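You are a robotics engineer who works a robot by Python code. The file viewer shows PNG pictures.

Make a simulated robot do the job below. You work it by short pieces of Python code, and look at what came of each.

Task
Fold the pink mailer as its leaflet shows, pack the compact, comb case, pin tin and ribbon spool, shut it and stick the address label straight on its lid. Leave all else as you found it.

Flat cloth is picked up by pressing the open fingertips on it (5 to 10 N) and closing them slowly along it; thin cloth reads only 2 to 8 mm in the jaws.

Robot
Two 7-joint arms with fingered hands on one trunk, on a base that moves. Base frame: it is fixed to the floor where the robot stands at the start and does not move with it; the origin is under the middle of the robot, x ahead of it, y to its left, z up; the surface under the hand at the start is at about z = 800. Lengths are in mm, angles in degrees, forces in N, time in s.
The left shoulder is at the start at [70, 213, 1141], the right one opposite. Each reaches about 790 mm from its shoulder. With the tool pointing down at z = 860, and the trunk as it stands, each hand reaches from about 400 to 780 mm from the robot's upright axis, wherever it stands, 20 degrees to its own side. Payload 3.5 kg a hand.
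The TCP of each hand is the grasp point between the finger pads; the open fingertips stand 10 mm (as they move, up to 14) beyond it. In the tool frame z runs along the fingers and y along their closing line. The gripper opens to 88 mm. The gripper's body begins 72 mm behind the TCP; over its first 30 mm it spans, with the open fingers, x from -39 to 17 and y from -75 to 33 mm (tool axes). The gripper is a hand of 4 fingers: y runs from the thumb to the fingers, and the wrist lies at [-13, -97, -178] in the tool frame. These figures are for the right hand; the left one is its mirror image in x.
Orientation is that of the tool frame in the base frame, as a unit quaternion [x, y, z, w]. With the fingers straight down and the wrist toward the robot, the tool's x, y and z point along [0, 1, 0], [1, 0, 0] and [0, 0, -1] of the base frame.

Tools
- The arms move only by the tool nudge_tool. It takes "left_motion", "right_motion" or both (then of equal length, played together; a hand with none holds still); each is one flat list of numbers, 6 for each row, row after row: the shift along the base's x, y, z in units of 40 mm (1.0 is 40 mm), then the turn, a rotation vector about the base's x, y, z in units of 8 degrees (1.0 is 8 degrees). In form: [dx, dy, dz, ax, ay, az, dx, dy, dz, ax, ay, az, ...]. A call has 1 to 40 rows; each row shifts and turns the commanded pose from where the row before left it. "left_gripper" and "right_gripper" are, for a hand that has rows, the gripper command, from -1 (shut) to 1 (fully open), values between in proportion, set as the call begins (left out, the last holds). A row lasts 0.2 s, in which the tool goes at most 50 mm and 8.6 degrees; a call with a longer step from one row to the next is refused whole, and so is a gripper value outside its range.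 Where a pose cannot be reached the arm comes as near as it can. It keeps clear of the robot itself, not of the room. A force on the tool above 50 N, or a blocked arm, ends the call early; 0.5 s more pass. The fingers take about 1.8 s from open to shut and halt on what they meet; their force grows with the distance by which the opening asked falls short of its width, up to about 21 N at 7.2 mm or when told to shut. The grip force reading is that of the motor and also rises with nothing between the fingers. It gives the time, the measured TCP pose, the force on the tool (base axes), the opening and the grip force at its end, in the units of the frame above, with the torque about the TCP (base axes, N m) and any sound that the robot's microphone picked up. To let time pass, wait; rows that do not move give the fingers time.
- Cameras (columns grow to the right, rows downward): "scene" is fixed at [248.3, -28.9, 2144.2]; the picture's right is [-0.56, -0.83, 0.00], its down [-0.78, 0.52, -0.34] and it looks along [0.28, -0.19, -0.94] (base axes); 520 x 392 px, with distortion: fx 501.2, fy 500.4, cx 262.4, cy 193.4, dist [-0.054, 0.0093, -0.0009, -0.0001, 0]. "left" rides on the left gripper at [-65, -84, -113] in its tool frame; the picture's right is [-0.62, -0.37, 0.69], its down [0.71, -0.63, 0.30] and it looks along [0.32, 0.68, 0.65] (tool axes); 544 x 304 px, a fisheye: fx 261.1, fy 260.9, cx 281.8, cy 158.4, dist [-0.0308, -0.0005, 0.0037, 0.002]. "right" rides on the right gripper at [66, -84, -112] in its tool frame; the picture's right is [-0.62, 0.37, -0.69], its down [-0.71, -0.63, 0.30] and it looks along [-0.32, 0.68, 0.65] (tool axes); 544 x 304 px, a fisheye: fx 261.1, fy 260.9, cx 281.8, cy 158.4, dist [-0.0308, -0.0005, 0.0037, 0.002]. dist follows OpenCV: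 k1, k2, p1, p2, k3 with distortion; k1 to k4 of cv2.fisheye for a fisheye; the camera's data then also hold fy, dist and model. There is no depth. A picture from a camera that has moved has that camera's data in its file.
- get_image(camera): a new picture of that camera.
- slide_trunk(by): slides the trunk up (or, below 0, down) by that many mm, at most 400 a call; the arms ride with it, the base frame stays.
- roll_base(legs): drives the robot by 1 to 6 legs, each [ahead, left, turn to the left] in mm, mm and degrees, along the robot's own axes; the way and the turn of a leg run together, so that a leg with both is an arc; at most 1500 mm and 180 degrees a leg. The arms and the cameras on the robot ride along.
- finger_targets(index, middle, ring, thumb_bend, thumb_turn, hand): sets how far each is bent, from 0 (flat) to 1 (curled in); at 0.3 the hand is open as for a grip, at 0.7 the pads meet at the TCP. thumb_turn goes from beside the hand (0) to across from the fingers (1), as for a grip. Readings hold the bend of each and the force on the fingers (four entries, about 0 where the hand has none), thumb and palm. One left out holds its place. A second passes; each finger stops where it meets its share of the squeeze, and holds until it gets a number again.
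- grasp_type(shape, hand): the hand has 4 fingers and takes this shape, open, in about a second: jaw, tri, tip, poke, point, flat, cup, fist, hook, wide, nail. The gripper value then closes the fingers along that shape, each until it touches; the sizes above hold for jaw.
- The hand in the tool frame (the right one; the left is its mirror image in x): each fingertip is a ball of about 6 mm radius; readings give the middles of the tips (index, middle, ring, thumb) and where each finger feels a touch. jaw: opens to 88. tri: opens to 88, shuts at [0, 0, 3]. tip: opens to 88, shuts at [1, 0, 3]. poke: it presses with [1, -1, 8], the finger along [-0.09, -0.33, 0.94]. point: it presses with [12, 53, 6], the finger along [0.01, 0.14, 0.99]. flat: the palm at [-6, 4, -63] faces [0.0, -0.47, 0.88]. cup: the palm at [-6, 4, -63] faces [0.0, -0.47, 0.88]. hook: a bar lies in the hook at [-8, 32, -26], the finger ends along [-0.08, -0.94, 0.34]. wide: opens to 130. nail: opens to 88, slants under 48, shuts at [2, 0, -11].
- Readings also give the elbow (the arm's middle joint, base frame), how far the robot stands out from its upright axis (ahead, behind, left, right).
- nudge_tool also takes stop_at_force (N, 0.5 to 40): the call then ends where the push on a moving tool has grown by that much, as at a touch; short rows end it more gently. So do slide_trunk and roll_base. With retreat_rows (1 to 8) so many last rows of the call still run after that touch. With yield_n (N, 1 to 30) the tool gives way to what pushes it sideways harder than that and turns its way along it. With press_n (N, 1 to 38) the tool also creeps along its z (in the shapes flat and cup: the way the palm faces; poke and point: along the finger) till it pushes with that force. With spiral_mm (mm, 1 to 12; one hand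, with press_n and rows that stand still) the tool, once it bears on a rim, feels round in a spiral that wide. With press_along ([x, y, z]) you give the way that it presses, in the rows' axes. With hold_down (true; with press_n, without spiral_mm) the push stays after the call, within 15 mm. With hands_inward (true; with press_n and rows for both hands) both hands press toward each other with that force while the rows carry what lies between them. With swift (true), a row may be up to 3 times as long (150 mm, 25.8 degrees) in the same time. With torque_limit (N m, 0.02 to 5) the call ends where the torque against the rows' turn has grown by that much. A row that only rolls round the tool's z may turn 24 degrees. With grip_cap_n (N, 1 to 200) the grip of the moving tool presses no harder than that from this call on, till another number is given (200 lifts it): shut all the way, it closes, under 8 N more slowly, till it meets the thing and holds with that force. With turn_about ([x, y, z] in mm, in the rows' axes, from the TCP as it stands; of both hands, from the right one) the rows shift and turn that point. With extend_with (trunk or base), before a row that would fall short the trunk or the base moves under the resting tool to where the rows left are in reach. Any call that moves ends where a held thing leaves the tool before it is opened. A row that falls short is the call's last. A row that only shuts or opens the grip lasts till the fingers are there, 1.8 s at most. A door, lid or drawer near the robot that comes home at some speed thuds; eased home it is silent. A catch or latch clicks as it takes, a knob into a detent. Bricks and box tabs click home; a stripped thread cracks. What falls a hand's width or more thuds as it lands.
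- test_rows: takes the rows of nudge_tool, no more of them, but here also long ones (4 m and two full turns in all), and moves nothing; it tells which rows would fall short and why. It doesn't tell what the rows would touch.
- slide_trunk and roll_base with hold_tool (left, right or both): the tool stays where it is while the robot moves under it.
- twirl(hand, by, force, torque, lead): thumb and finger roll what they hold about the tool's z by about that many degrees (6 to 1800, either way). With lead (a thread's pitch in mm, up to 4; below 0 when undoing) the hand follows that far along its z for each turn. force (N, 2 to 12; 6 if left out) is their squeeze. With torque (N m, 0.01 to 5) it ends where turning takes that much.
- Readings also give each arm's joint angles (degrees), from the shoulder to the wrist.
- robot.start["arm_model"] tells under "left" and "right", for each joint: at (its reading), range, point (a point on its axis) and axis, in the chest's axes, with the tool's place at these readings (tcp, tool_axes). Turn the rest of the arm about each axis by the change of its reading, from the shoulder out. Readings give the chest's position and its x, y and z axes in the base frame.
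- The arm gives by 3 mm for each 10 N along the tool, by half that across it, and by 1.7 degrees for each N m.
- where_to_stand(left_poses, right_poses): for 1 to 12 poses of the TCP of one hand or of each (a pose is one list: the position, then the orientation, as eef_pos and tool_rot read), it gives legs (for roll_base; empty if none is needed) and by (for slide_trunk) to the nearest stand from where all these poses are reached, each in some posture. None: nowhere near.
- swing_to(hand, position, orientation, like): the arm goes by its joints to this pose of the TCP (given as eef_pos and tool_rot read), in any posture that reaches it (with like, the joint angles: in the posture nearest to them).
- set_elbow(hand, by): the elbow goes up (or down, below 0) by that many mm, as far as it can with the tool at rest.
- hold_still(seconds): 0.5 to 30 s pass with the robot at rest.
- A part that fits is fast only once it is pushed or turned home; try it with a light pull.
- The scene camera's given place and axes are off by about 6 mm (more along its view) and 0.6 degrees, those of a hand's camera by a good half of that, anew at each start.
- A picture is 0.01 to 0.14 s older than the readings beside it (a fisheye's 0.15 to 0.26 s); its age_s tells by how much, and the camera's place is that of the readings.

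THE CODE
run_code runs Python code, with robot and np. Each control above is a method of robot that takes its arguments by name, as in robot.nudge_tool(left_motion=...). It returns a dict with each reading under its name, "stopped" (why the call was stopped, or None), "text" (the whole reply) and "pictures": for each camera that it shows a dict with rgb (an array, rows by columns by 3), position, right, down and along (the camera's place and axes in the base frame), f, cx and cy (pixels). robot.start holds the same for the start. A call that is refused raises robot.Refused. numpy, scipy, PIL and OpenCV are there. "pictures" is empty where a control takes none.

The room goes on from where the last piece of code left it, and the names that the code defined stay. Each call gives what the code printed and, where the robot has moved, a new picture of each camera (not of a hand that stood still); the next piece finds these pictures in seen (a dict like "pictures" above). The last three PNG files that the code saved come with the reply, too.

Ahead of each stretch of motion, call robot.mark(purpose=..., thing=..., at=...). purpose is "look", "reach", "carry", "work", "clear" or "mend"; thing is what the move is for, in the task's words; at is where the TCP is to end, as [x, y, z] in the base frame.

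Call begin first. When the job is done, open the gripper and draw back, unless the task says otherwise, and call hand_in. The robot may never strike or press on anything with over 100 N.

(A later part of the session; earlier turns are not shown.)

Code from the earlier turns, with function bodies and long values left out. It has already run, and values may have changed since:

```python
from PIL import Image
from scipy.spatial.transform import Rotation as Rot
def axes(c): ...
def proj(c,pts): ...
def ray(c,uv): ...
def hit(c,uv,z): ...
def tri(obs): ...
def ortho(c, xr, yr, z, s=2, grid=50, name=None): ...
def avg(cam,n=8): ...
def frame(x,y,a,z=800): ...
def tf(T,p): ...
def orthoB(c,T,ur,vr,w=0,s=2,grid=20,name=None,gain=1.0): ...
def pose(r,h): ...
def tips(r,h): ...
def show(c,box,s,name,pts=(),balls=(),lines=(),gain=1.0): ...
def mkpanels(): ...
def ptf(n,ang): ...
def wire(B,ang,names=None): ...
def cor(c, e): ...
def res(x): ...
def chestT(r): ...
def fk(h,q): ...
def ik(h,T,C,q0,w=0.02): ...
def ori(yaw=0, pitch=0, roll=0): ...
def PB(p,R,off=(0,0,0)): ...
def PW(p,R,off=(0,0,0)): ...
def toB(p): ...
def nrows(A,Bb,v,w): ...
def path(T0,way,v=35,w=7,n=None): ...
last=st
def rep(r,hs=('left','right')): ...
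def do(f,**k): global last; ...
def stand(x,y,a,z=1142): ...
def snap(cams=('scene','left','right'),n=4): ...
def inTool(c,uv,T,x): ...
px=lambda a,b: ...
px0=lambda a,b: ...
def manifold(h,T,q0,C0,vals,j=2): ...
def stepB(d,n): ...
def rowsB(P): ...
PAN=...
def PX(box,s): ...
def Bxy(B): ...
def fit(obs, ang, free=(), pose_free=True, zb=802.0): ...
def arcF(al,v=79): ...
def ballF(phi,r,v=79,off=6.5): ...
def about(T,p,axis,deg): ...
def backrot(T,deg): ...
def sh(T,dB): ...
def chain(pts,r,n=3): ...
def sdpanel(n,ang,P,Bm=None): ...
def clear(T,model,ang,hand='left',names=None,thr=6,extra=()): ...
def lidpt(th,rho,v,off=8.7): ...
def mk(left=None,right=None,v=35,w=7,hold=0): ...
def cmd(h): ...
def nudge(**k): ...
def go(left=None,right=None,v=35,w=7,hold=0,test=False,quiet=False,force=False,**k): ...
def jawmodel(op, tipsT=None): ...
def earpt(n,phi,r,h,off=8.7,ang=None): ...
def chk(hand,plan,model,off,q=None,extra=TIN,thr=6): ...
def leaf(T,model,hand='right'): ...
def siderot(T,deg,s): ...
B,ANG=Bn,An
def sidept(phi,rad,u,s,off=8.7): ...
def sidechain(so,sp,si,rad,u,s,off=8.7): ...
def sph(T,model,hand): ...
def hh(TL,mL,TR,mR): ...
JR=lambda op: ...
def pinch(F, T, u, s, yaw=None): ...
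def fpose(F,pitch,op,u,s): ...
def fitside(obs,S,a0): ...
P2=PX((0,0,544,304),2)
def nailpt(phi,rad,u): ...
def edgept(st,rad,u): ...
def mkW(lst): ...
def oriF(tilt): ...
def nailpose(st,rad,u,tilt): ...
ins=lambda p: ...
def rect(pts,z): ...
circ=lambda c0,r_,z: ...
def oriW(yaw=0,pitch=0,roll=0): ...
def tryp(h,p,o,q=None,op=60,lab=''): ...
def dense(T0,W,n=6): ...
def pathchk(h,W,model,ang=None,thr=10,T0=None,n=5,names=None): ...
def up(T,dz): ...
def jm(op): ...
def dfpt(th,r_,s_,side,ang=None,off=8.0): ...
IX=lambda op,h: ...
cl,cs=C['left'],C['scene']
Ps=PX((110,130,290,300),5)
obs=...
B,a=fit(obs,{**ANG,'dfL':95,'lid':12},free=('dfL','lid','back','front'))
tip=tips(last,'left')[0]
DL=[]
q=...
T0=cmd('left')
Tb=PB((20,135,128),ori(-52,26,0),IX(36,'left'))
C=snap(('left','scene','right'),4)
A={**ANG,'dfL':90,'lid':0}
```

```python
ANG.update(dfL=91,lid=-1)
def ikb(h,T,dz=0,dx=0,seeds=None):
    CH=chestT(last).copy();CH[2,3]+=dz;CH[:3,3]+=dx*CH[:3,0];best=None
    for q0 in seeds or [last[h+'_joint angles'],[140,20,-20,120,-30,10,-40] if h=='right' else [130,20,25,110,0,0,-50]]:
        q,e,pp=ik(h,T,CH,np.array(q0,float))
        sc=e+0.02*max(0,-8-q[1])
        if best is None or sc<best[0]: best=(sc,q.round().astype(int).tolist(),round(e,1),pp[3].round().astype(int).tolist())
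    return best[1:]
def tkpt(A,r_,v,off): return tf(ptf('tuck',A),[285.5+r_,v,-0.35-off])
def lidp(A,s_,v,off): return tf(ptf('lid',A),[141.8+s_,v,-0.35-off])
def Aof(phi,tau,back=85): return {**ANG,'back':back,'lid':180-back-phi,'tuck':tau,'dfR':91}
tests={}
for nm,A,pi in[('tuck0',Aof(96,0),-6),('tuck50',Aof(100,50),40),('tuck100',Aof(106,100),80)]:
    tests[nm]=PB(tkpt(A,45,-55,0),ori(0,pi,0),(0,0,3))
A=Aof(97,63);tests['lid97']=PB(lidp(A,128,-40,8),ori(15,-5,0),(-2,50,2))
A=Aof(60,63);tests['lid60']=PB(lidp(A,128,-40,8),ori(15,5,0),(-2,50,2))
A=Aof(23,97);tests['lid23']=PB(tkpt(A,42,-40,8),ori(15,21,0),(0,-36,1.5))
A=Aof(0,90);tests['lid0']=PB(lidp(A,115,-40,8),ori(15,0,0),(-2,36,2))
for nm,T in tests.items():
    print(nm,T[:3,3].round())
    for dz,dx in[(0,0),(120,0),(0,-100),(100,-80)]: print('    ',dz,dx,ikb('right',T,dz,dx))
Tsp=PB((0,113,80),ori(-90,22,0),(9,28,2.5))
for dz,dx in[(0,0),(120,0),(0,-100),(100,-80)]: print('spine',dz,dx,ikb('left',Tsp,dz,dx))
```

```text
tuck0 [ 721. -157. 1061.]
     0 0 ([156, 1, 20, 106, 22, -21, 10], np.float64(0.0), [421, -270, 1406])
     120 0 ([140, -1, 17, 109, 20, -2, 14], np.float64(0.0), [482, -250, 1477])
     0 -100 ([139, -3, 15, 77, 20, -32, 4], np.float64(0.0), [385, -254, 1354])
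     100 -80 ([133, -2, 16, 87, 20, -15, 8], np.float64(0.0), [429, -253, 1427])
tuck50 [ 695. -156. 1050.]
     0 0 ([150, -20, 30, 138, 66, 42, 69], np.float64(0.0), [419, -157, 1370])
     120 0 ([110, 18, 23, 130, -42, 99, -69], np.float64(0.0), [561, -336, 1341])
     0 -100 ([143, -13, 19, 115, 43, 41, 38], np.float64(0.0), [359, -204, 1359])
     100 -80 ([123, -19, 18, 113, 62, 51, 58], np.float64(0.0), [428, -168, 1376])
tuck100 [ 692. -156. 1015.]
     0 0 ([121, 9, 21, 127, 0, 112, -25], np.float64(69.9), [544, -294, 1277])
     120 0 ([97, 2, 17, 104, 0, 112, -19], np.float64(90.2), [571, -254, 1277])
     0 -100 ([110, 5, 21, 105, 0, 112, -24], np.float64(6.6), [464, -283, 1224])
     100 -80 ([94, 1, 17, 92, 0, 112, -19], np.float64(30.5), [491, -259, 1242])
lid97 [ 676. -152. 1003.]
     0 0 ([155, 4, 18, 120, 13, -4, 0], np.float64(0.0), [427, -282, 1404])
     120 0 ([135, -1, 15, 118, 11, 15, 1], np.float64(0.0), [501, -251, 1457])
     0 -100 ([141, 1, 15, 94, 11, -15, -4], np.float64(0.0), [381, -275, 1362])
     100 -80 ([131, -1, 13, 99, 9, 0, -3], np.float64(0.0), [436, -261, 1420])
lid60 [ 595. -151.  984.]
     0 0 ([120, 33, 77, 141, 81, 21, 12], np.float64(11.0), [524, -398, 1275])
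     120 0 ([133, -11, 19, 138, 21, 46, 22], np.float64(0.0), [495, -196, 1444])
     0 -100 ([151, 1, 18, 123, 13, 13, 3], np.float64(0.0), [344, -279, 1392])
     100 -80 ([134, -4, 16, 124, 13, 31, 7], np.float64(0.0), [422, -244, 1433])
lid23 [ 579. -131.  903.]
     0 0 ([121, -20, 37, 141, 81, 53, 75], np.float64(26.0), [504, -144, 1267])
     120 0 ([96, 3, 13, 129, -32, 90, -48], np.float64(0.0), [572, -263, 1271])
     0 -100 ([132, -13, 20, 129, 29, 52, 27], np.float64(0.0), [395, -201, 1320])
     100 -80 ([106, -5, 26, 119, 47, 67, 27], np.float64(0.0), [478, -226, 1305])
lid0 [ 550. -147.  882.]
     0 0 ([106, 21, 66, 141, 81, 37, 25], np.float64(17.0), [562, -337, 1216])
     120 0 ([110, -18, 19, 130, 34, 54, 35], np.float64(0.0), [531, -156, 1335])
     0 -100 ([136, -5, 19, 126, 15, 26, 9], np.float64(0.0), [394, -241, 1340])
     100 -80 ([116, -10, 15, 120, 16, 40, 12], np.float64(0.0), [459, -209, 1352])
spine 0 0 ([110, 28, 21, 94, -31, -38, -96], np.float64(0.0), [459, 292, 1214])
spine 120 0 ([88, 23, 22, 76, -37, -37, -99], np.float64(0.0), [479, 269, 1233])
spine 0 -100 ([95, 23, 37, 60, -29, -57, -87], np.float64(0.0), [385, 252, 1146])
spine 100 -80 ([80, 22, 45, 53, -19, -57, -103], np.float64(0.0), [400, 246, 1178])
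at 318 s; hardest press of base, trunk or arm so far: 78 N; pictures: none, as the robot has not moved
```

```python
def both(WL,WR,mL,mR,v=25,w=7):
    a,hs,n=mk(WL,WR,v,w,0);P_={}
    for h in hs:
        T=cmd(h);P_[h]=[]
        for row in np.array(a[h+'_motion']).reshape(-1,6):
            T=T.copy();T[:3,3]+=40*row[:3];T[:3,:3]=Rot.from_rotvec(np.radians(8*row[3:])).as_matrix()@T[:3,:3];P_[h].append(T)
    print('hand-hand',[round(hh(a_,mL,b_,mR)) for a_,b_ in zip(P_['left'],P_['right'])])
q=np.array(last['right_joint angles']);DR=[]
for th,ld,r_,yaw,pi in[(-20,0,52,80,40),(3,3,47,80,40),(22,8,45,78,38),(45,9,44,75,35),(70,8,42,72,33),(92,7,40,66,33),(108,4,41,59,33),(124,1,43,50,33),(141,-2,45,41,33)]:
    A={**ANG,'lid':ld,'dfR':th};p=dfpt(th,r_,61,-1,A);DR.append(PB(p,ori(yaw,pi,0),IX(36,'right')))
    print(th,p.round(),ikb('right',DR[-1]),clear(DR[-1],jm(36),A,'right',thr=6),leaf(DR[-1],jm(36),'right'))
T0=pose(last,'right')
WR=[up(T0,25),PB((-8,-25,102),ori(25,0,0)),PB((5,-150,118),ori(52,14,0)),PB((80,-215,116),ori(76,34,0)),sh(DR[0],(6,-30,0))]
Th=PB((-38,25,31),ori(-82,0,0))
WL=[PB((-5,150,116),ori(-58,20,0)),PB((-34,110,108),ori(-72,8,0)),PB((-38,40,85),ori(-82,0,0)),Th]
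pathchk('right',WR,jm(45),thr=8,n=4);pathchk('left',WL,jm(36),thr=8,n=4);both(WL,WR,jm(36),jm(45));go(left=WL,right=WR,test=True)
```

```text
-20 [ 112. -149.  127.] ([98, 48, 16, 66, -72, -41, -65], np.float64(0.0), [510, -477, 1148]) ['index/dfR:-6o'] (93, 'wrist')
3 [  89. -151.  129.] ([104, 49, 8, 76, -71, -38, -71], np.float64(0.0), [503, -484, 1169]) ['index/dfR:-2o'] (112, 'wrist')
22 [  69. -149.  129.] ([112, 44, -7, 85, -75, -29, -74], np.float64(0.0), [510, -470, 1200]) ['index/dfR:0o'] (140, 'wrist')
45 [  51. -141.  128.] ([120, 42, -13, 97, -69, -25, -82], np.float64(0.0), [503, -467, 1230]) ['index/dfR:0o'] (166, 'thumb')
70 [  41. -127.  127.] ([124, 40, -15, 106, -65, -19, -86], np.float64(0.0), [499, -461, 1249]) ['index/dfR:0o'] (182, 'thumb')
92 [  38. -112.  128.] ([126, 40, -15, 114, -62, -10, -90], np.float64(0.0), [496, -461, 1257]) ['index/dfR:0o', 'middle/dfR:5o'] (194, 'thumb')
108 [  39. -100.  130.] ([128, 40, -14, 121, -59, 0, -93], np.float64(0.0), [494, -461, 1261]) ['index/dfR:0o', 'middle/dfR:3o'] (201, 'ring')
124 [ 44. -87. 132.] ([127, 40, -11, 128, -58, 13, -95], np.float64(0.0), [496, -459, 1260]) ['index/dfR:0o', 'middle/dfR:2o', 'ring/dfR:5o'] (207, 'ring')
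141 [ 52. -75. 133.] ([124, 38, -6, 133, -60, 29, -96], np.float64(0.0), [507, -448, 1253]) ['index/dfR:0o', 'middle/dfR:-0o', 'ring/dfR:1o'] (211, 'ring')
right 0.75 [ 615. -102.  865.] [134. -11.  23. 129.  17.  33.  13.] 0.0 elb [ 492. -197. 1328.] []
right 1.75 [ 612. -125.  904.] [142.  -2.  20. 134.  10.  27.  -1.] 0.0 elb [ 476. -247. 1363.] []
right 2.75 [ 624. -251.  920.] [149.  44. -13. 132. -23.   5. -84.] 0.0 elb [ 436. -483. 1310.] []
right 3.25 [ 661. -284.  919.] [141.  54. -11. 113. -32. -20. -91.] 0.0 elb [ 438. -514. 1263.] ['ring/dfR:8i']
right 3.75 [ 698. -317.  918.] [118.  61.   9.  86. -45. -46. -86.] 0.0 elb [ 455. -526. 1192.] []
right 4.75 [ 737. -302.  915.] [ 91.  58.  38.  66. -53. -56. -75.] 0.0 elb [ 482. -507. 1129.] []
left 0.75 [618.  50. 918.] [120.  45.  31. 119.  -8.  -4. -90.] 0.0 elb [ 391.  354. 1235.] []
left 1.75 [588.  10. 910.] [124.  32.  34. 118.   0. -10. -87.] 0.0 elb [ 428.  301. 1270.] []
left 2.75 [583. -60. 887.] [120.  14.  40. 110.   4. -12. -82.] 0.0 elb [ 474.  218. 1271.] []
left 3.75 [583. -75. 833.] [111.  10.  39. 106.   3.  -7. -85.] 0.0 elb [ 496.  199. 1231.] []
hand-hand [103, 107, 109, 120, 133, 146, 155, 163, 167, 168, 170, 183, 200, 205, 209]
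13 every row is in reach
at 318 s; hardest press of base, trunk or arm so far: 78 N; pictures: scene
```

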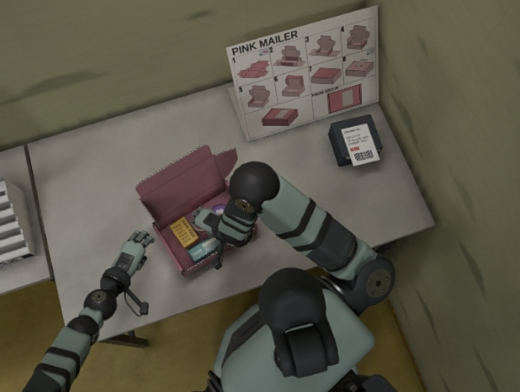

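```python
WR=[PB((-8,-25,102),ori(25,0,0)),PB((2,-165,118),ori(54,14,0)),PB((72,-222,116),ori(76,34,0)),sh(DR[0],(6,-30,0))]
robot.mark(purpose='reach',thing='right dust flap of the pink mailer',at=WR[-1][:3,3].round().tolist())
r=go(right=up(T0,22),v=16,quiet=True);print(r['stopped'])
r=go(left=WL,right=WR,v=26,right_gripper=2*36/88-1)
r=nudge(left_motion=[0,0,-0.1,0,0,0]*1+[0]*12,press_n=22,hold_down=True);rep(r,('left',))
C=snap()
show(C['left'],(0,0,544,304),2,'b.png',lines=wire(B,ANG),gain=1.2)
show(C['right'],(0,0,544,304),2,'a.png',lines=wire(B,ANG),gain=1.2)
```

```text
None
t 322.4 stopped: None
left W [581.9 -73.3 831.4] B [-39.2  26.7  29.4] ypr [-82.3  -0.1   0. ] F [0.7, -0.5, 0.0] open 36.7 ff [0.0, 0.0, 0.0, 0.0, 0.0, 0.0]
   tipsB [[-40.8, 3.3, 26.1], [-27.0, 3.4, 26.0], [-12.9, 5.2, 29.0], [-42.5, 51.7, 27.3]] q [113.2, 10.6, 37.6, 108.6, 1.4, -6.4, -84.7] elb [493.8, 199.8, 1236.2]
right W [ 738.3 -301.9  914.7] B [ 120.1 -199.9  112.7] ypr [80.4 40.4  0.3] F [-0.8, 0.4, 0.1] open 35.8 ff [0.0, 0.0, 0.1, 0.0, 0.0, 0.1]
   tipsB [[118.1, -179.2, 126.1], [132.8, -181.6, 125.9], [146.1, -185.8, 128.2], [116.5, -216.9, 94.4]] q [94.6, 60.1, 39.0, 71.0, -46.1, -56.5, -80.2] elb [478.0, -516.6, 1131.7]
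t 323.5 stopped: None
left W [581.6 -73.9 830.1] B [-39.5  26.1  28.1] ypr [-82.3   0.    0.2] F [0.0, 2.4, 26.0] open 35.1 ff [4.7, 2.2, 0.1, 0.1, 18.7, 0.1]
   tipsB [[-41.9, 3.4, 24.8], [-27.3, 2.8, 24.7], [-13.2, 4.6, 27.8], [-43.1, 52.3, 25.8]] q [112.7, 10.0, 37.6, 107.8, 1.1, -6.6, -84.7] elb [495.3, 195.9, 1233.4]
  > left_mean force: [-0.66, 2.08, 23.94]
  > left_touch: [[-8.1, 22.7, 9.0], [6.2, 22.8, 10.3], -, [-2.8, -29.1, 10.4]]
  > right_mean force: [-0.28, -0.11, 0.33]
at 324 s; hardest press of base, trunk or arm so far: 78 N; pictures: scene, right, left, b.png, a.png
```

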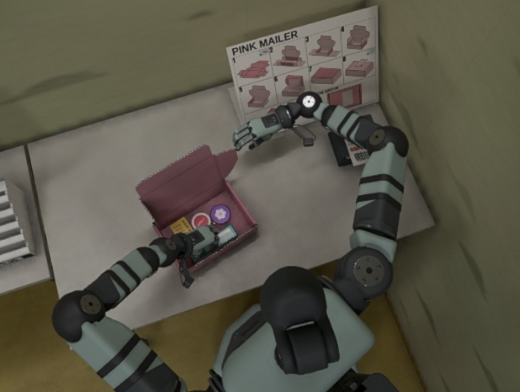

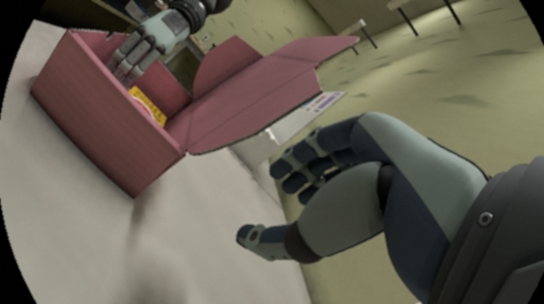

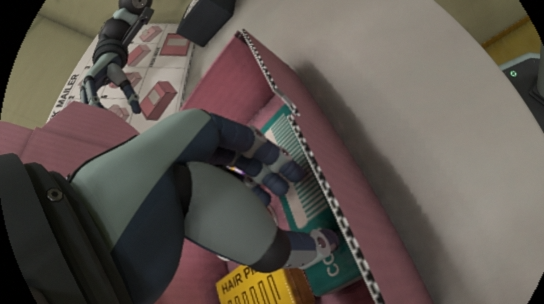

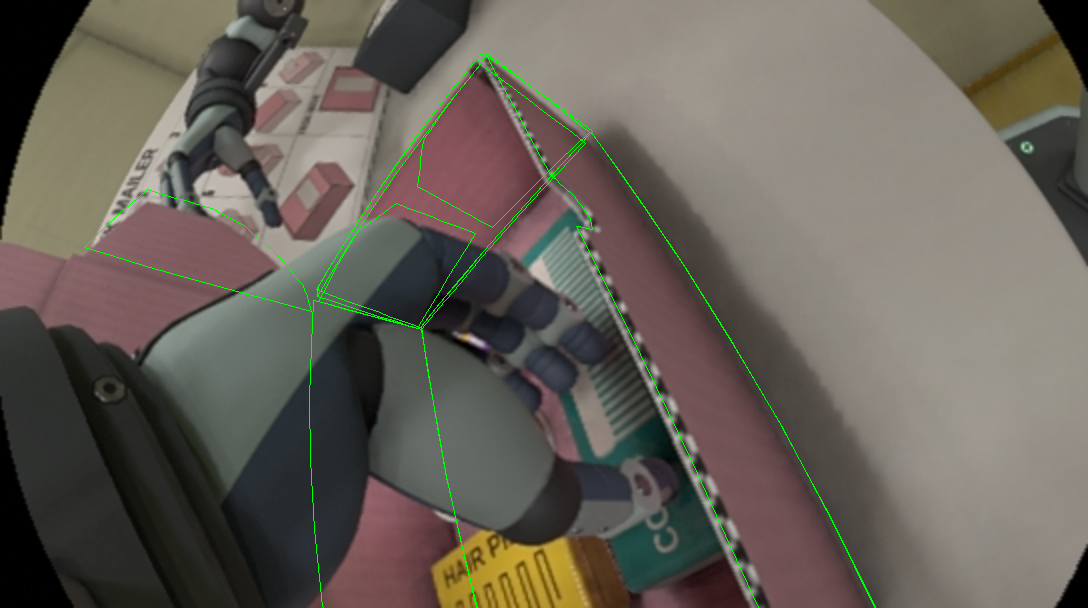

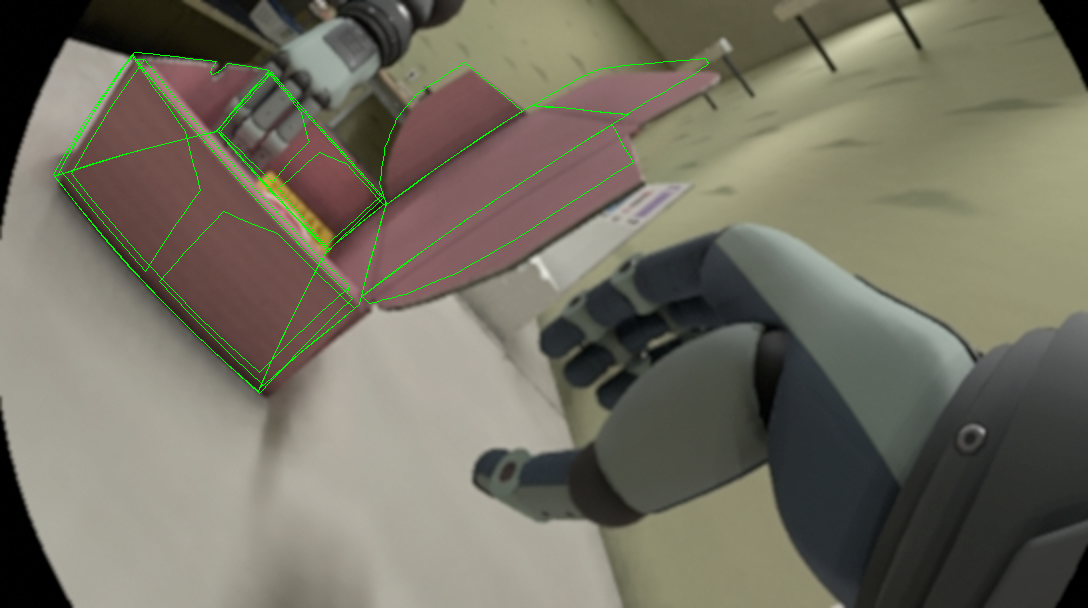

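```python
cl,cr,cs=C['left'],C['right'],C['scene']
obs=[(cr,P2(266,398),'base',(76,-118.5)),(cr,P2(56,176),'base',(-76,-118.5)),(cr,P2(636,134),'lid',(289,-105)),(cr,P2(373,305),'back',(143.5,-114)),(cr,P2(525,110),'lid',(280,105)),(cl,P2(592,135),'base',(-76,-118.5)),(cl,P2(800,455),'base',((-77.5,-100),(-77.5,100))),(cl,P2(483,62),'front',(-144.5,-114))]
B,a=fit(obs,ANG,free=('lid','back','front'));ANG.update(a)
DR=[]
for th,ld,r_,yaw,pi in[(-14,0,52,80,40),(3,3,47,80,40),(22,8,45,78,38),(45,9,44,75,35),(70,8,42,72,33),(92,7,40,66,33),(108,4,41,59,33),(124,1,43,50,33),(141,-2,45,42,33)]:
    A={**ANG,'lid':ld+ANG['lid'],'dfR':th};DR.append(PB(dfpt(th,r_,61,-1,A),ori(yaw,pi,0),IX(36,'right')))
print(hh(pose(last,'left'),jm(36),DR[-1],jm(36)))
robot.mark(purpose='work',thing='right dust flap of the pink mailer',at=DR[-1][:3,3].round().tolist())
r=go(right=[sh(DR[0],(4,0,0))]+DR[1:],v=15,hold=2)
C=snap(n=3)
A={**ANG,'dfR':137}
show(C['right'],(0,0,544,304),2,'a.png',lines=wire(B,A),gain=1.2)
show(C['scene'],(170,130,270,230),9,'c.png',lines=wire(B,A,['lid','dfR','siR']),gain=1.3)
```

```text
pose [ 6.228e+02 -9.690e+01 -1.000e-01] {'lid': -0.8, 'back': 83.1, 'front': 87.9} res [-0.  -2.1  1.   1.3 -0.9 -1.5 -2.3  1.8  0.1  3.8 -1.8  1.   0.8 -1.5
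 -1.3]
98.0
t 326.8 stopped: None
right W [ 665.6 -192.6  925.8] B [ 43.  -95.6 123.8] ypr [41.8 32.9 -0.3] F [-1.3, -2.2, -0.2] open 36.2 ff [0.2, 2.5, 0.1, 0.0, 0.1, 0.0]
   tipsB [[56.8, -76.3, 135.4], [65.3, -87.6, 133.4], [73.3, -99.6, 137.0], [27.9, -108.2, 107.9]] q [123.8, 61.0, 14.8, 133.3, -29.5, 24.9, -98.6] elb [452.5, -531.9, 1200.1]
  > left_mean force: [0.5, 0.43, 21.58]
  > left_touch: [[-8.4, 22.8, 9.8], -, -, [-3.1, -23.5, 9.4]]
  > right_mean force: [-1.11, -2.28, 0.32]
  > right_touch: [-, [-9.3, 39.9, -2.0], -, -]
at 327 s; hardest press of base, trunk or arm so far: 78 N; pictures: scene, right, a.png, c.png
```

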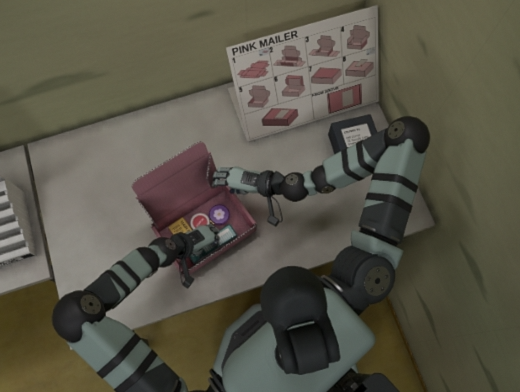

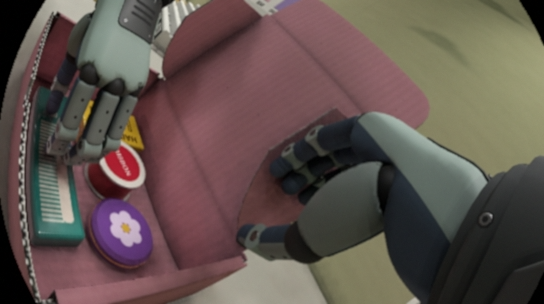

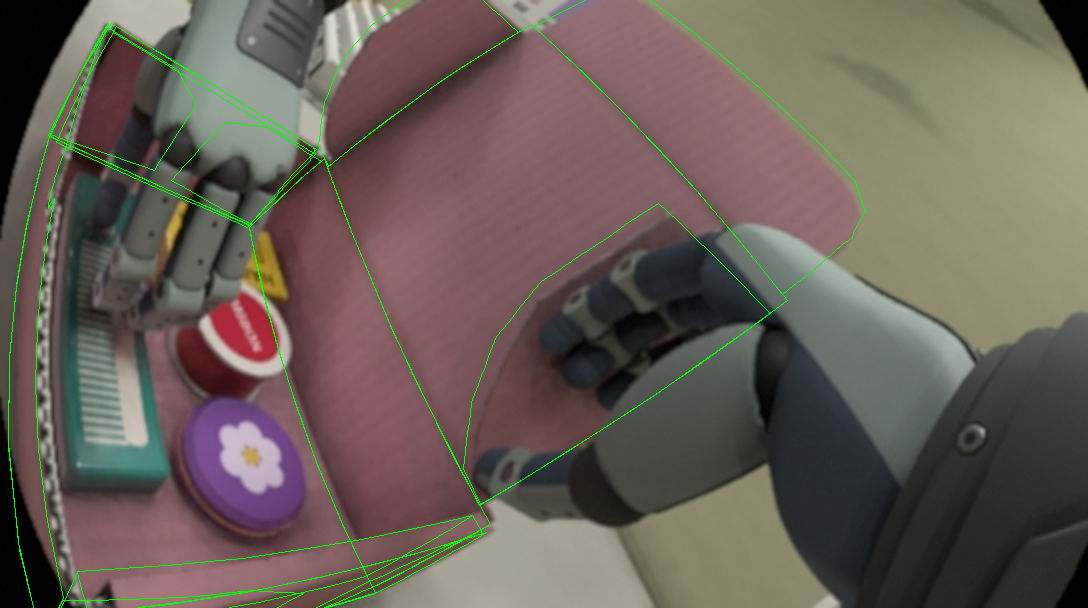

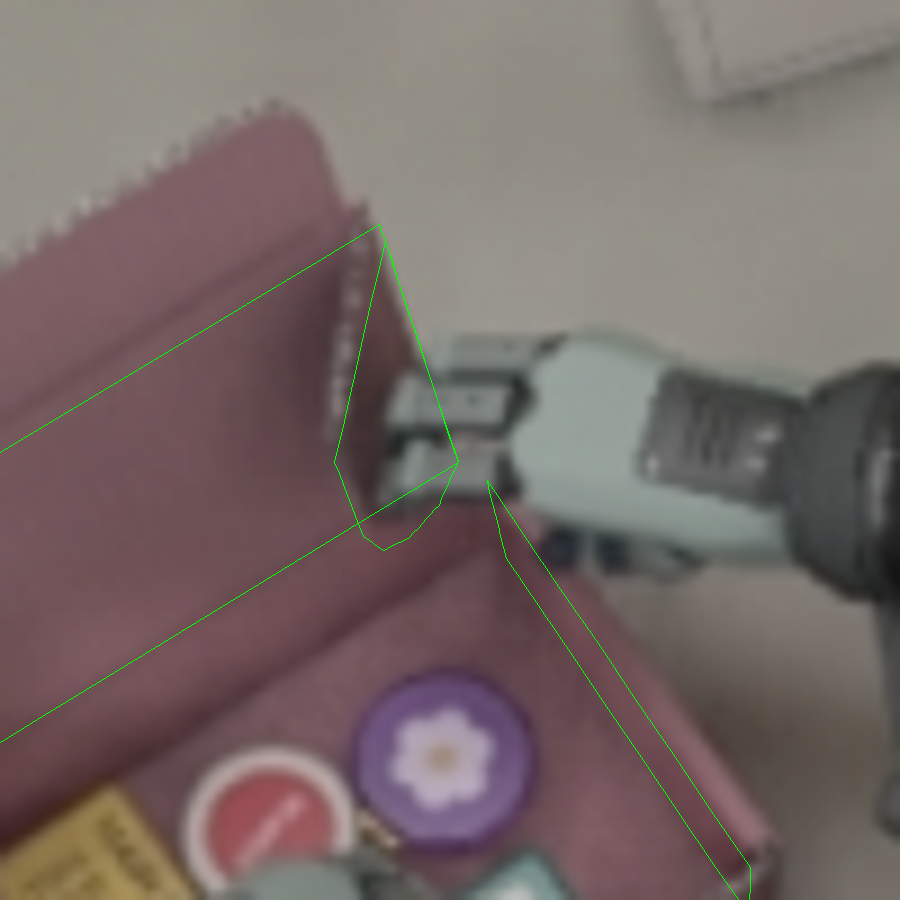

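```python
T0=cmd('right')
Tb=PB((20,-135,135),ori(45,24,0),IX(36,'right'))
r=go(right=[sh(T0,(3,4,0))],v=4,hold=1,quiet=True)
robot.mark(purpose='clear',thing='right dust flap of the pink mailer',at=Tb[:3,3].round().tolist())
r=go(right=[PB((38,-104,133),ori(44,30,0),IX(36,'right')),Tb],v=16)
C=snap(n=4)
A={**ANG,'dfR':90}
show(C['right'],(0,0,544,304),2,'a.png',lines=wire(B,A),gain=1.2)
show(C['scene'],(125,130,270,250),7,'c.png',lines=wire(B,A,['lid','dfR','siR','dfL','siL']),gain=1.3)
show(C['left'],(0,40,220,200),4,'b.png',lines=wire(B,A,['lid','dfR','siR']),gain=1.2)
```

```text
t 329.9 stopped: None
right W [ 629.3 -254.6  929.1] B [   6.7 -157.7  127.1] ypr [44.9 24.  -0.3] F [0.2, 0.0, 0.0] open 35.2 ff [0.0, 0.0, 0.0, 0.0, 0.0, 0.0]
   tipsB [[19.0, -138.7, 133.8], [29.8, -147.4, 134.7], [38.5, -158.7, 137.0], [-9.2, -172.6, 114.4]] q [159.8, 67.3, -14.0, 136.8, -12.1, 11.1, -94.0] elb [379.4, -560.7, 1231.2]
  > left_touch: [[-8.1, 23.5, 9.2], [6.1, 22.7, 8.9], -, [-3.3, -23.2, 10.1]]
at 330 s; hardest press of base, trunk or arm so far: 78 N; pictures: scene, right, a.png, c.png, b.png
```

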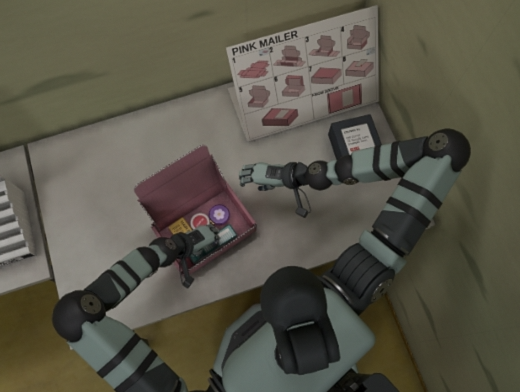

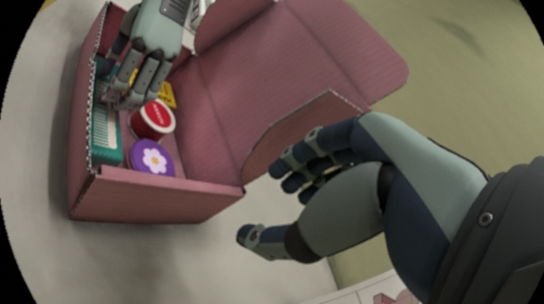

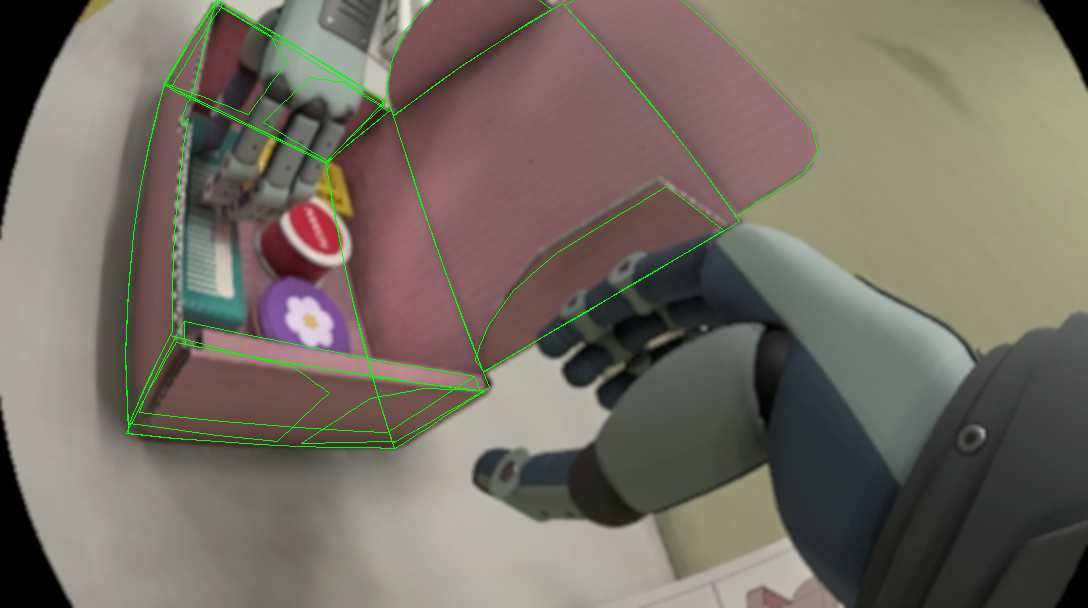

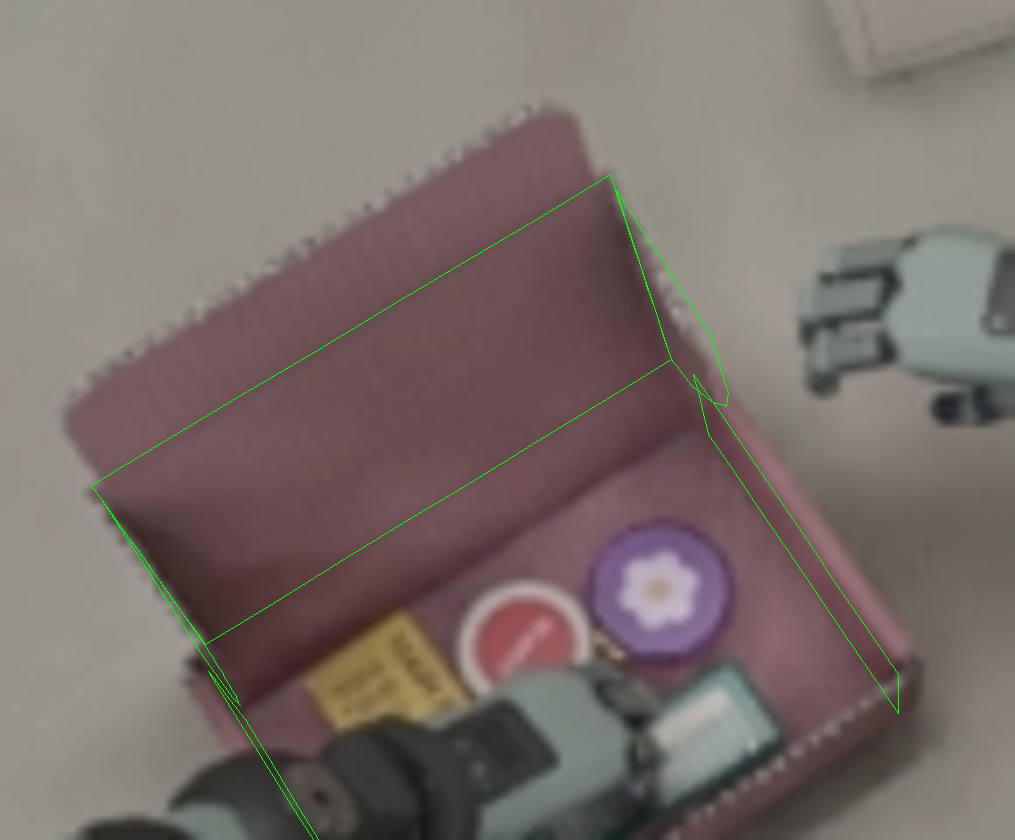

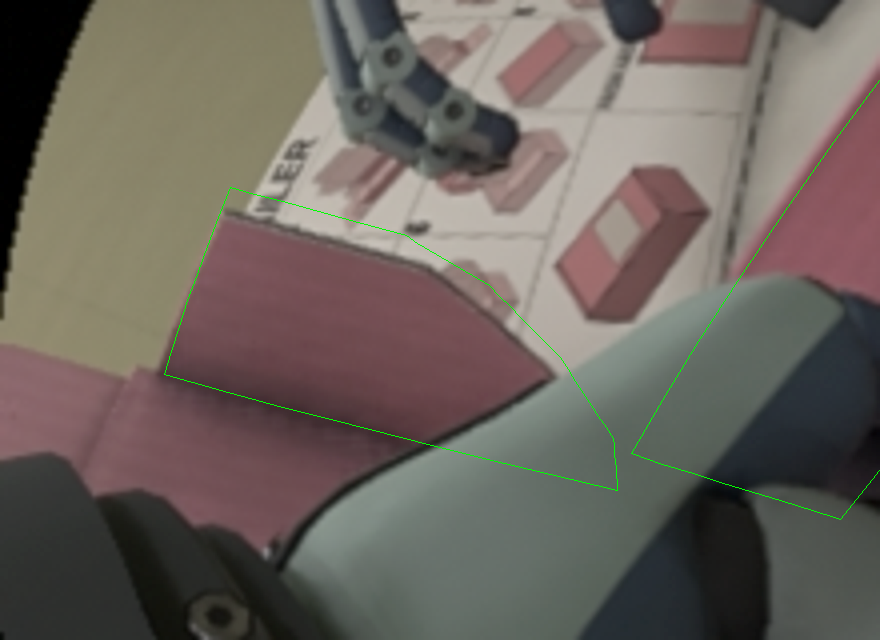

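```python
ANG.update(dfR=95,dfL=90)
def ikb(h,T,d=(0,0,0),q0=None):
    CH=chestT(last).copy();CH[:3,3]+=CH[:3,:3]@np.array(d,float)
    if q0 is None: q0=[140,5,10,110,0,10,0] if h=='right' else [110,20,25,90,-20,-30,-70]
    q,e,pp=ik(h,T,CH,np.array(q0,float));return q.round().astype(int).tolist(),float(round(e,1)),pp[3].round().astype(int).tolist()
def Aof(phi,tau,back=83): return {**ANG,'back':back,'lid':180-back-phi,'tuck':tau}
VT=-15
tests={}
for phi,tau,pi in[(98,0,-8),(97,10,13),(98,30,27),(100,50,36),(102,75,46),(103,100,55)]:
    tests[('tuck',tau)]=PB(tkpt(Aof(phi,tau),45,VT,0),ori(0,pi,0),(0,0,3))
for phi,pi in[(97,8),(70,8),(45,10)]: tests[('lid',phi)]=PB(lidp(Aof(phi,65),130,0,8),ori(8,pi,0),(-2,50,2))
tests['lid23']=PB(tkpt(Aof(23,97),42,0,8),ori(8,21,0),(0,-36,1.5))
tests['lid0']=PB(lidp(Aof(0,90),115,0,8),ori(8,0,0),(-2,36,2))
for d in[(-125,45,0),(-150,60,0),(-140,60,40)]:
    print(d)
    for nm,T in tests.items(): print('   ',nm,T[:3,3].round(),ikb('right',T,d))
    for yaw in(-90,-65): print('   spine',yaw,ikb('left',PB((0,113,80),ori(yaw,26,0),IX(40,'left')),d))
```

```text
(-125, 45, 0)
    ('tuck', 0) [ 733. -112. 1060.] ([130, -8, 5, 57, 10, -44, 8], 0.0, [382, -195, 1308])
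    ('tuck', 10) [ 721. -112. 1061.] ([142, -7, 11, 87, 17, -7, 11], 0.0, [342, -199, 1355])
    ('tuck', 30) [ 708. -112. 1057.] ([145, -9, 14, 100, 23, 17, 18], 0.0, [330, -190, 1362])
    ('tuck', 50) [ 700. -112. 1049.] ([142, -11, 16, 106, 31, 32, 25], 0.0, [336, -179, 1352])
    ('tuck', 75) [ 693. -112. 1034.] ([135, -13, 19, 108, 49, 48, 40], 0.0, [357, -162, 1323])
    ('tuck', 100) [ 690. -112. 1016.] ([123, -20, 16, 105, 72, 55, 64], 0.0, [377, -128, 1267])
    ('lid', 97) [ 681. -102.  993.] ([140, -6, 12, 96, 11, 1, 7], 0.0, [352, -206, 1347])
    ('lid', 70) [ 620. -102.  991.] ([148, -7, 15, 111, 13, 8, 11], 0.0, [321, -204, 1373])
    ('lid', 45) [ 570. -102.  962.] ([149, -10, 18, 124, 17, 20, 19], 0.0, [312, -186, 1374])
    lid23 [585. -92. 903.] ([132, -15, 19, 121, 32, 43, 32], 0.0, [361, -151, 1311])
    lid0 [ 554. -100.  882.] ([136, -11, 17, 118, 15, 18, 18], 0.0, [358, -177, 1330])
   spine -90 ([84, 14, 53, 38, -22, -68, -88], 0.0, [370, 243, 1092])
   spine -65 ([101, 23, 31, 76, -30, -22, -77], 0.0, [353, 290, 1168])
(-150, 60, 0)
    ('tuck', 0) [ 733. -112. 1060.] ([123, -7, 2, 45, 8, -50, 8], 0.0, [375, -187, 1278])
    ('tuck', 10) [ 721. -112. 1061.] ([138, -6, 9, 79, 15, -9, 8], 0.0, [332, -193, 1340])
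    ('tuck', 30) [ 708. -112. 1057.] ([141, -7, 12, 94, 21, 16, 14], 0.0, [320, -189, 1351])
    ('tuck', 50) [ 700. -112. 1049.] ([139, -8, 14, 101, 27, 31, 19], 0.0, [325, -182, 1344])
    ('tuck', 75) [ 693. -112. 1034.] ([133, -7, 18, 103, 42, 49, 28], 0.0, [347, -181, 1318])
    ('tuck', 100) [ 690. -112. 1016.] ([114, 21, 44, 104, 32, 78, -17], 0.0, [397, -308, 1239])
    ('lid', 97) [ 681. -102.  993.] ([136, -4, 10, 89, 10, -2, 4], 0.0, [340, -202, 1334])
    ('lid', 70) [ 620. -102.  991.] ([145, -5, 12, 106, 11, 6, 8], 0.0, [309, -201, 1364])
    ('lid', 45) [ 570. -102.  962.] ([146, -7, 15, 119, 14, 19, 14], 0.0, [300, -190, 1368])
    lid23 [585. -92. 903.] ([131, -10, 17, 117, 25, 42, 22], 0.0, [349, -165, 1308])
    lid0 [ 554. -100.  882.] ([134, -8, 14, 113, 13, 16, 13], 0.0, [343, -181, 1323])
   spine -90 ([78, 2, 62, 12, 0, -81, -105], 4.0, [351, 186, 1066])
   spine -65 ([97, 19, 35, 67, -29, -25, -74], 0.0, [337, 283, 1151])
(-140, 60, 40)
    ('tuck', 0) [ 733. -112. 1060.] ([124, -6, 4, 54, 10, -42, 7], 0.0, [383, -187, 1322])
    ('tuck', 10) [ 721. -112. 1061.] ([136, -6, 10, 84, 16, -2, 10], 0.0, [350, -191, 1372])
    ('tuck', 30) [ 708. -112. 1057.] ([137, -7, 12, 97, 22, 22, 16], 0.0, [343, -184, 1377])
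    ('tuck', 50) [ 700. -112. 1049.] ([134, -8, 15, 102, 31, 38, 22], 0.0, [351, -178, 1365])
    ('tuck', 75) [ 693. -112. 1034.] ([126, -5, 21, 103, 49, 55, 31], 0.0, [378, -185, 1330])
    ('tuck', 100) [ 690. -112. 1016.] ([110, 20, 39, 104, 19, 82, -23], 0.0, [414, -301, 1258])
    ('lid', 97) [ 681. -102.  993.] ([133, -4, 10, 92, 10, 4, 4], 0.0, [361, -198, 1360])
    ('lid', 70) [ 620. -102.  991.] ([140, -5, 12, 108, 12, 13, 9], 0.0, [336, -195, 1387])
    ('lid', 45) [ 570. -102.  962.] ([140, -8, 15, 120, 16, 26, 16], 0.0, [332, -179, 1386])
    lid23 [585. -92. 903.] ([123, -10, 18, 115, 30, 48, 24], 0.0, [380, -163, 1314])
    lid0 [ 554. -100.  882.] ([127, -8, 14, 113, 14, 22, 14], 0.0, [371, -173, 1335])
   spine -90 ([74, 2, 62, 11, 0, -79, -108], 5.5, [355, 186, 1086])
   spine -65 ([92, 18, 34, 65, -31, -24, -76], 0.0, [348, 281, 1165])
at 330 s; hardest press of base, trunk or arm so far: 78 N; pictures: none, as the robot has not moved
```

```python
VT=-15
TL0=pose(last,'left');Tsp=PB((-2,113,94),ori(-65,26,0),IX(36,'left'))
WL=[up(TL0,30),PB((-36,50,100),ori(-78,5,0)),PB((-22,105,104),ori(-70,18,0),IX(36,'left')),Tsp]
Tt=PB(tkpt(Aof(98,0),45,VT,0),ori(0,-8,0),(0,0,3));Tth=Tt.copy();Tth[:3,3]-=42*Tt[:3,2]
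WR=[PB((5,-160,200),ori(36,16,0)),PB((40,-120,300),ori(20,4,0)),PB((100,-45,312),ori(5,-6,0)),Tth]
pathchk('left',WL,jm(36),thr=8,n=4);pathchk('right',WR,jm(36),thr=10,n=4);both(WL,WR,jm(36),jm(36));go(left=WL,right=WR,test=True)
```

```text
left 0.75 [582. -76. 859.] [117.  11.  39. 109.   2.  -9. -82.] 0.0 elb [ 486.  200. 1252.] []
left 1.75 [587. -47. 902.] [122.  21.  38. 115.   1. -10. -81.] 0.0 elb [ 458.  246. 1273.] []
left 2.75 [598.  32. 901.] [120.  41.  29. 117.  -9. -12. -94.] 0.0 elb [ 408.  336. 1235.] []
left 3.75 [616.  39. 888.] [112.  45.  30. 114. -18. -11. -98.] 0.0 elb [ 405.  351. 1199.] []
right 0.75 [ 628. -257. 1002.] [141. -10. -52. 141. -81.  14. -58.] 1.1 elb [ 470. -242. 1360.] []
right 1.5 [ 654. -227. 1077.] [167. -20. -30. 131. -47.  -0. -15.] 2.1 elb [ 353. -198. 1410.] []
right 1.75 [ 663. -217. 1102.] [167. -20. -28. 123. -45.  -8.  -5.] 17.5 elb [ 354. -197. 1410.] []
right 2.0 [ 678. -198. 1105.] [167. -20. -21. 117. -37. -13.   4.] 16.4 elb [ 355. -194. 1408.] []
right 2.25 [ 693. -180. 1108.] [167. -20. -15. 112. -30. -19.  12.] 10.0 elb [ 355. -191. 1407.] []
right 2.75 [ 723. -142. 1114.] [163. -20.  -6.  99. -20. -31.  23.] 0.0 elb [ 372. -185. 1399.] []
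right 3.75 [ 739. -112. 1101.] [158. -20.  -1.  92. -12. -36.  29.] 0.0 elb [ 395. -179. 1387.] []
hand-hand [141, 145, 155, 163, 171, 183, 205, 220, 227, 232, 235, 230, 220]
10 right hand would fall short: row 6, 7, 8, 9, 10 (row 6: the arm would meet the robot's body; short by 23.0 mm and 4.0 degrees; another posture of the arm reaches the last pose; with extend_with the robot looks for a place from which the rows are in reach)
left fingertips at the last pose, as now bent (base frame): [[618.0, 18.0, 892.0], [632.0, 23.0, 892.0], [644.0, 29.0, 896.0], [606.0, 55.0, 874.0]]
right fingertips at the last pose, as now bent (base frame): [[763.0, -108.0, 1097.0], [763.0, -122.0, 1097.0], [764.0, -136.0, 1100.0], [715.0, -113.0, 1103.0]]
at 330 s; hardest press of base, trunk or arm so far: 78 N; pictures: scene
```

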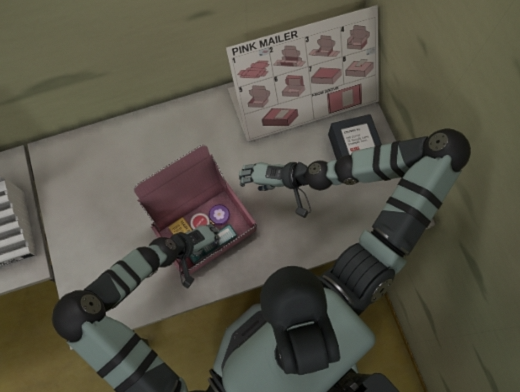

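```python
import inspect
for n in PAN: print(n,PAN[n])
S=snap()
show(S['scene'],(230,90,430,290),5,'s.png',lines=wire(B,ANG))
Image.fromarray(S['right']['rgb']).resize((1088,608),Image.BICUBIC).save('r.png')
Image.fromarray(S['scene']['rgb']).resize((1040,784),Image.BICUBIC).save('s2.png')
```

```text
base (None, None, None, [(-74.1, -115.596), (-74.1, 115.596), (74.1, 115.596), (74.1, -115.596)])
front ('base', (-74.1, 0.0), (0, 1), [(-74.1, -112.632), (-142.766, -112.632), (-142.766, -10.868), (-135.356, -6.916), (-132.886, 0.0), (-135.356, 6.916), (-142.766, 10.868), (-142.766, 112.632), (-74.1, 112.632)])
back ('base', (74.1, 0.0), (0, -1), [(74.1, -112.632), (141.778, -112.632), (141.778, 112.632), (74.1, 112.632)])
lid ('back', (141.778, 0.0), (0, -1), [(141.778, -103.74), (285.532, -103.74), (285.532, 103.74), (141.778, 103.74)])
tuck ('lid', (285.532, 0.0), (0, -1), [(285.532, -100.776), (326.04, -99.294), (339.872, -93.86), (346.788, -81.016), (346.788, 81.016), (339.872, 93.86), (326.04, 99.294), (285.532, 100.776)])
feL ('front', (0.0, 112.632), (1, 0), [(-77.064, 112.632), (-77.064, 182.78), (-124.488, 182.78), (-137.332, 160.056), (-140.79, 112.632)])
beL ('back', (0.0, 112.632), (1, 0), [(77.064, 112.632), (77.064, 182.78), (123.5, 182.78), (135.356, 160.056), (138.814, 112.632)])
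soL ('base', (0.0, 115.596), (1, 0), [(-75.088, 115.596), (-75.088, 183.768), (75.088, 183.768), (75.088, 115.596)])
spL ('soL', (0.0, 183.768), (1, 0), [(-72.124, 183.768), (-72.124, 191.672), (72.124, 191.672), (72.124, 183.768)])
siL ('spL', (0.0, 191.672), (1, 0), [(-72.124, 191.672), (-69.654, 256.386), (69.654, 256.386), (72.124, 191.672)])
dfL ('lid', (0.0, 103.74), (1, 0), [(142.272, 103.74), (148.2, 121.524), (167.96, 142.272), (189.696, 157.09199999999998), (212.42, 164.008), (258.856, 164.008), (276.64, 103.74)])
feR ('front', (0.0, -112.632), (-1, 0), [(-77.064, -112.632), (-77.064, -182.78), (-124.488, -182.78), (-137.332, -160.056), (-140.79, -112.632)])
beR ('back', (0.0, -112.632), (-1, 0), [(77.064, -112.632), (77.064, -182.78), (123.5, -182.78), (135.356, -160.056), (138.814, -112.632)])
soR ('base', (0.0, -115.596), (-1, 0), [(-75.088, -115.596), (-75.088, -183.768), (75.088, -183.768), (75.088, -115.596)])
spR ('soR', (0.0, -183.768), (-1, 0), [(-72.124, -183.768), (-72.124, -191.672), (72.124, -191.672), (72.124, -183.768)])
siR ('spR', (0.0, -191.672), (-1, 0), [(-72.124, -191.672), (-69.654, -256.386), (69.654, -256.386), (72.124, -191.672)])
dfR ('lid', (0.0, -103.74), (-1, 0), [(142.272, -103.74), (148.2, -121.524), (167.96, -142.272), (189.696, -157.09199999999998), (212.42, -164.008), (258.856, -164.008), (276.64, -103.74)])
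at 330 s; hardest press of base, trunk or arm so far: 78 N; pictures: s.png, r.png, s2.png
```

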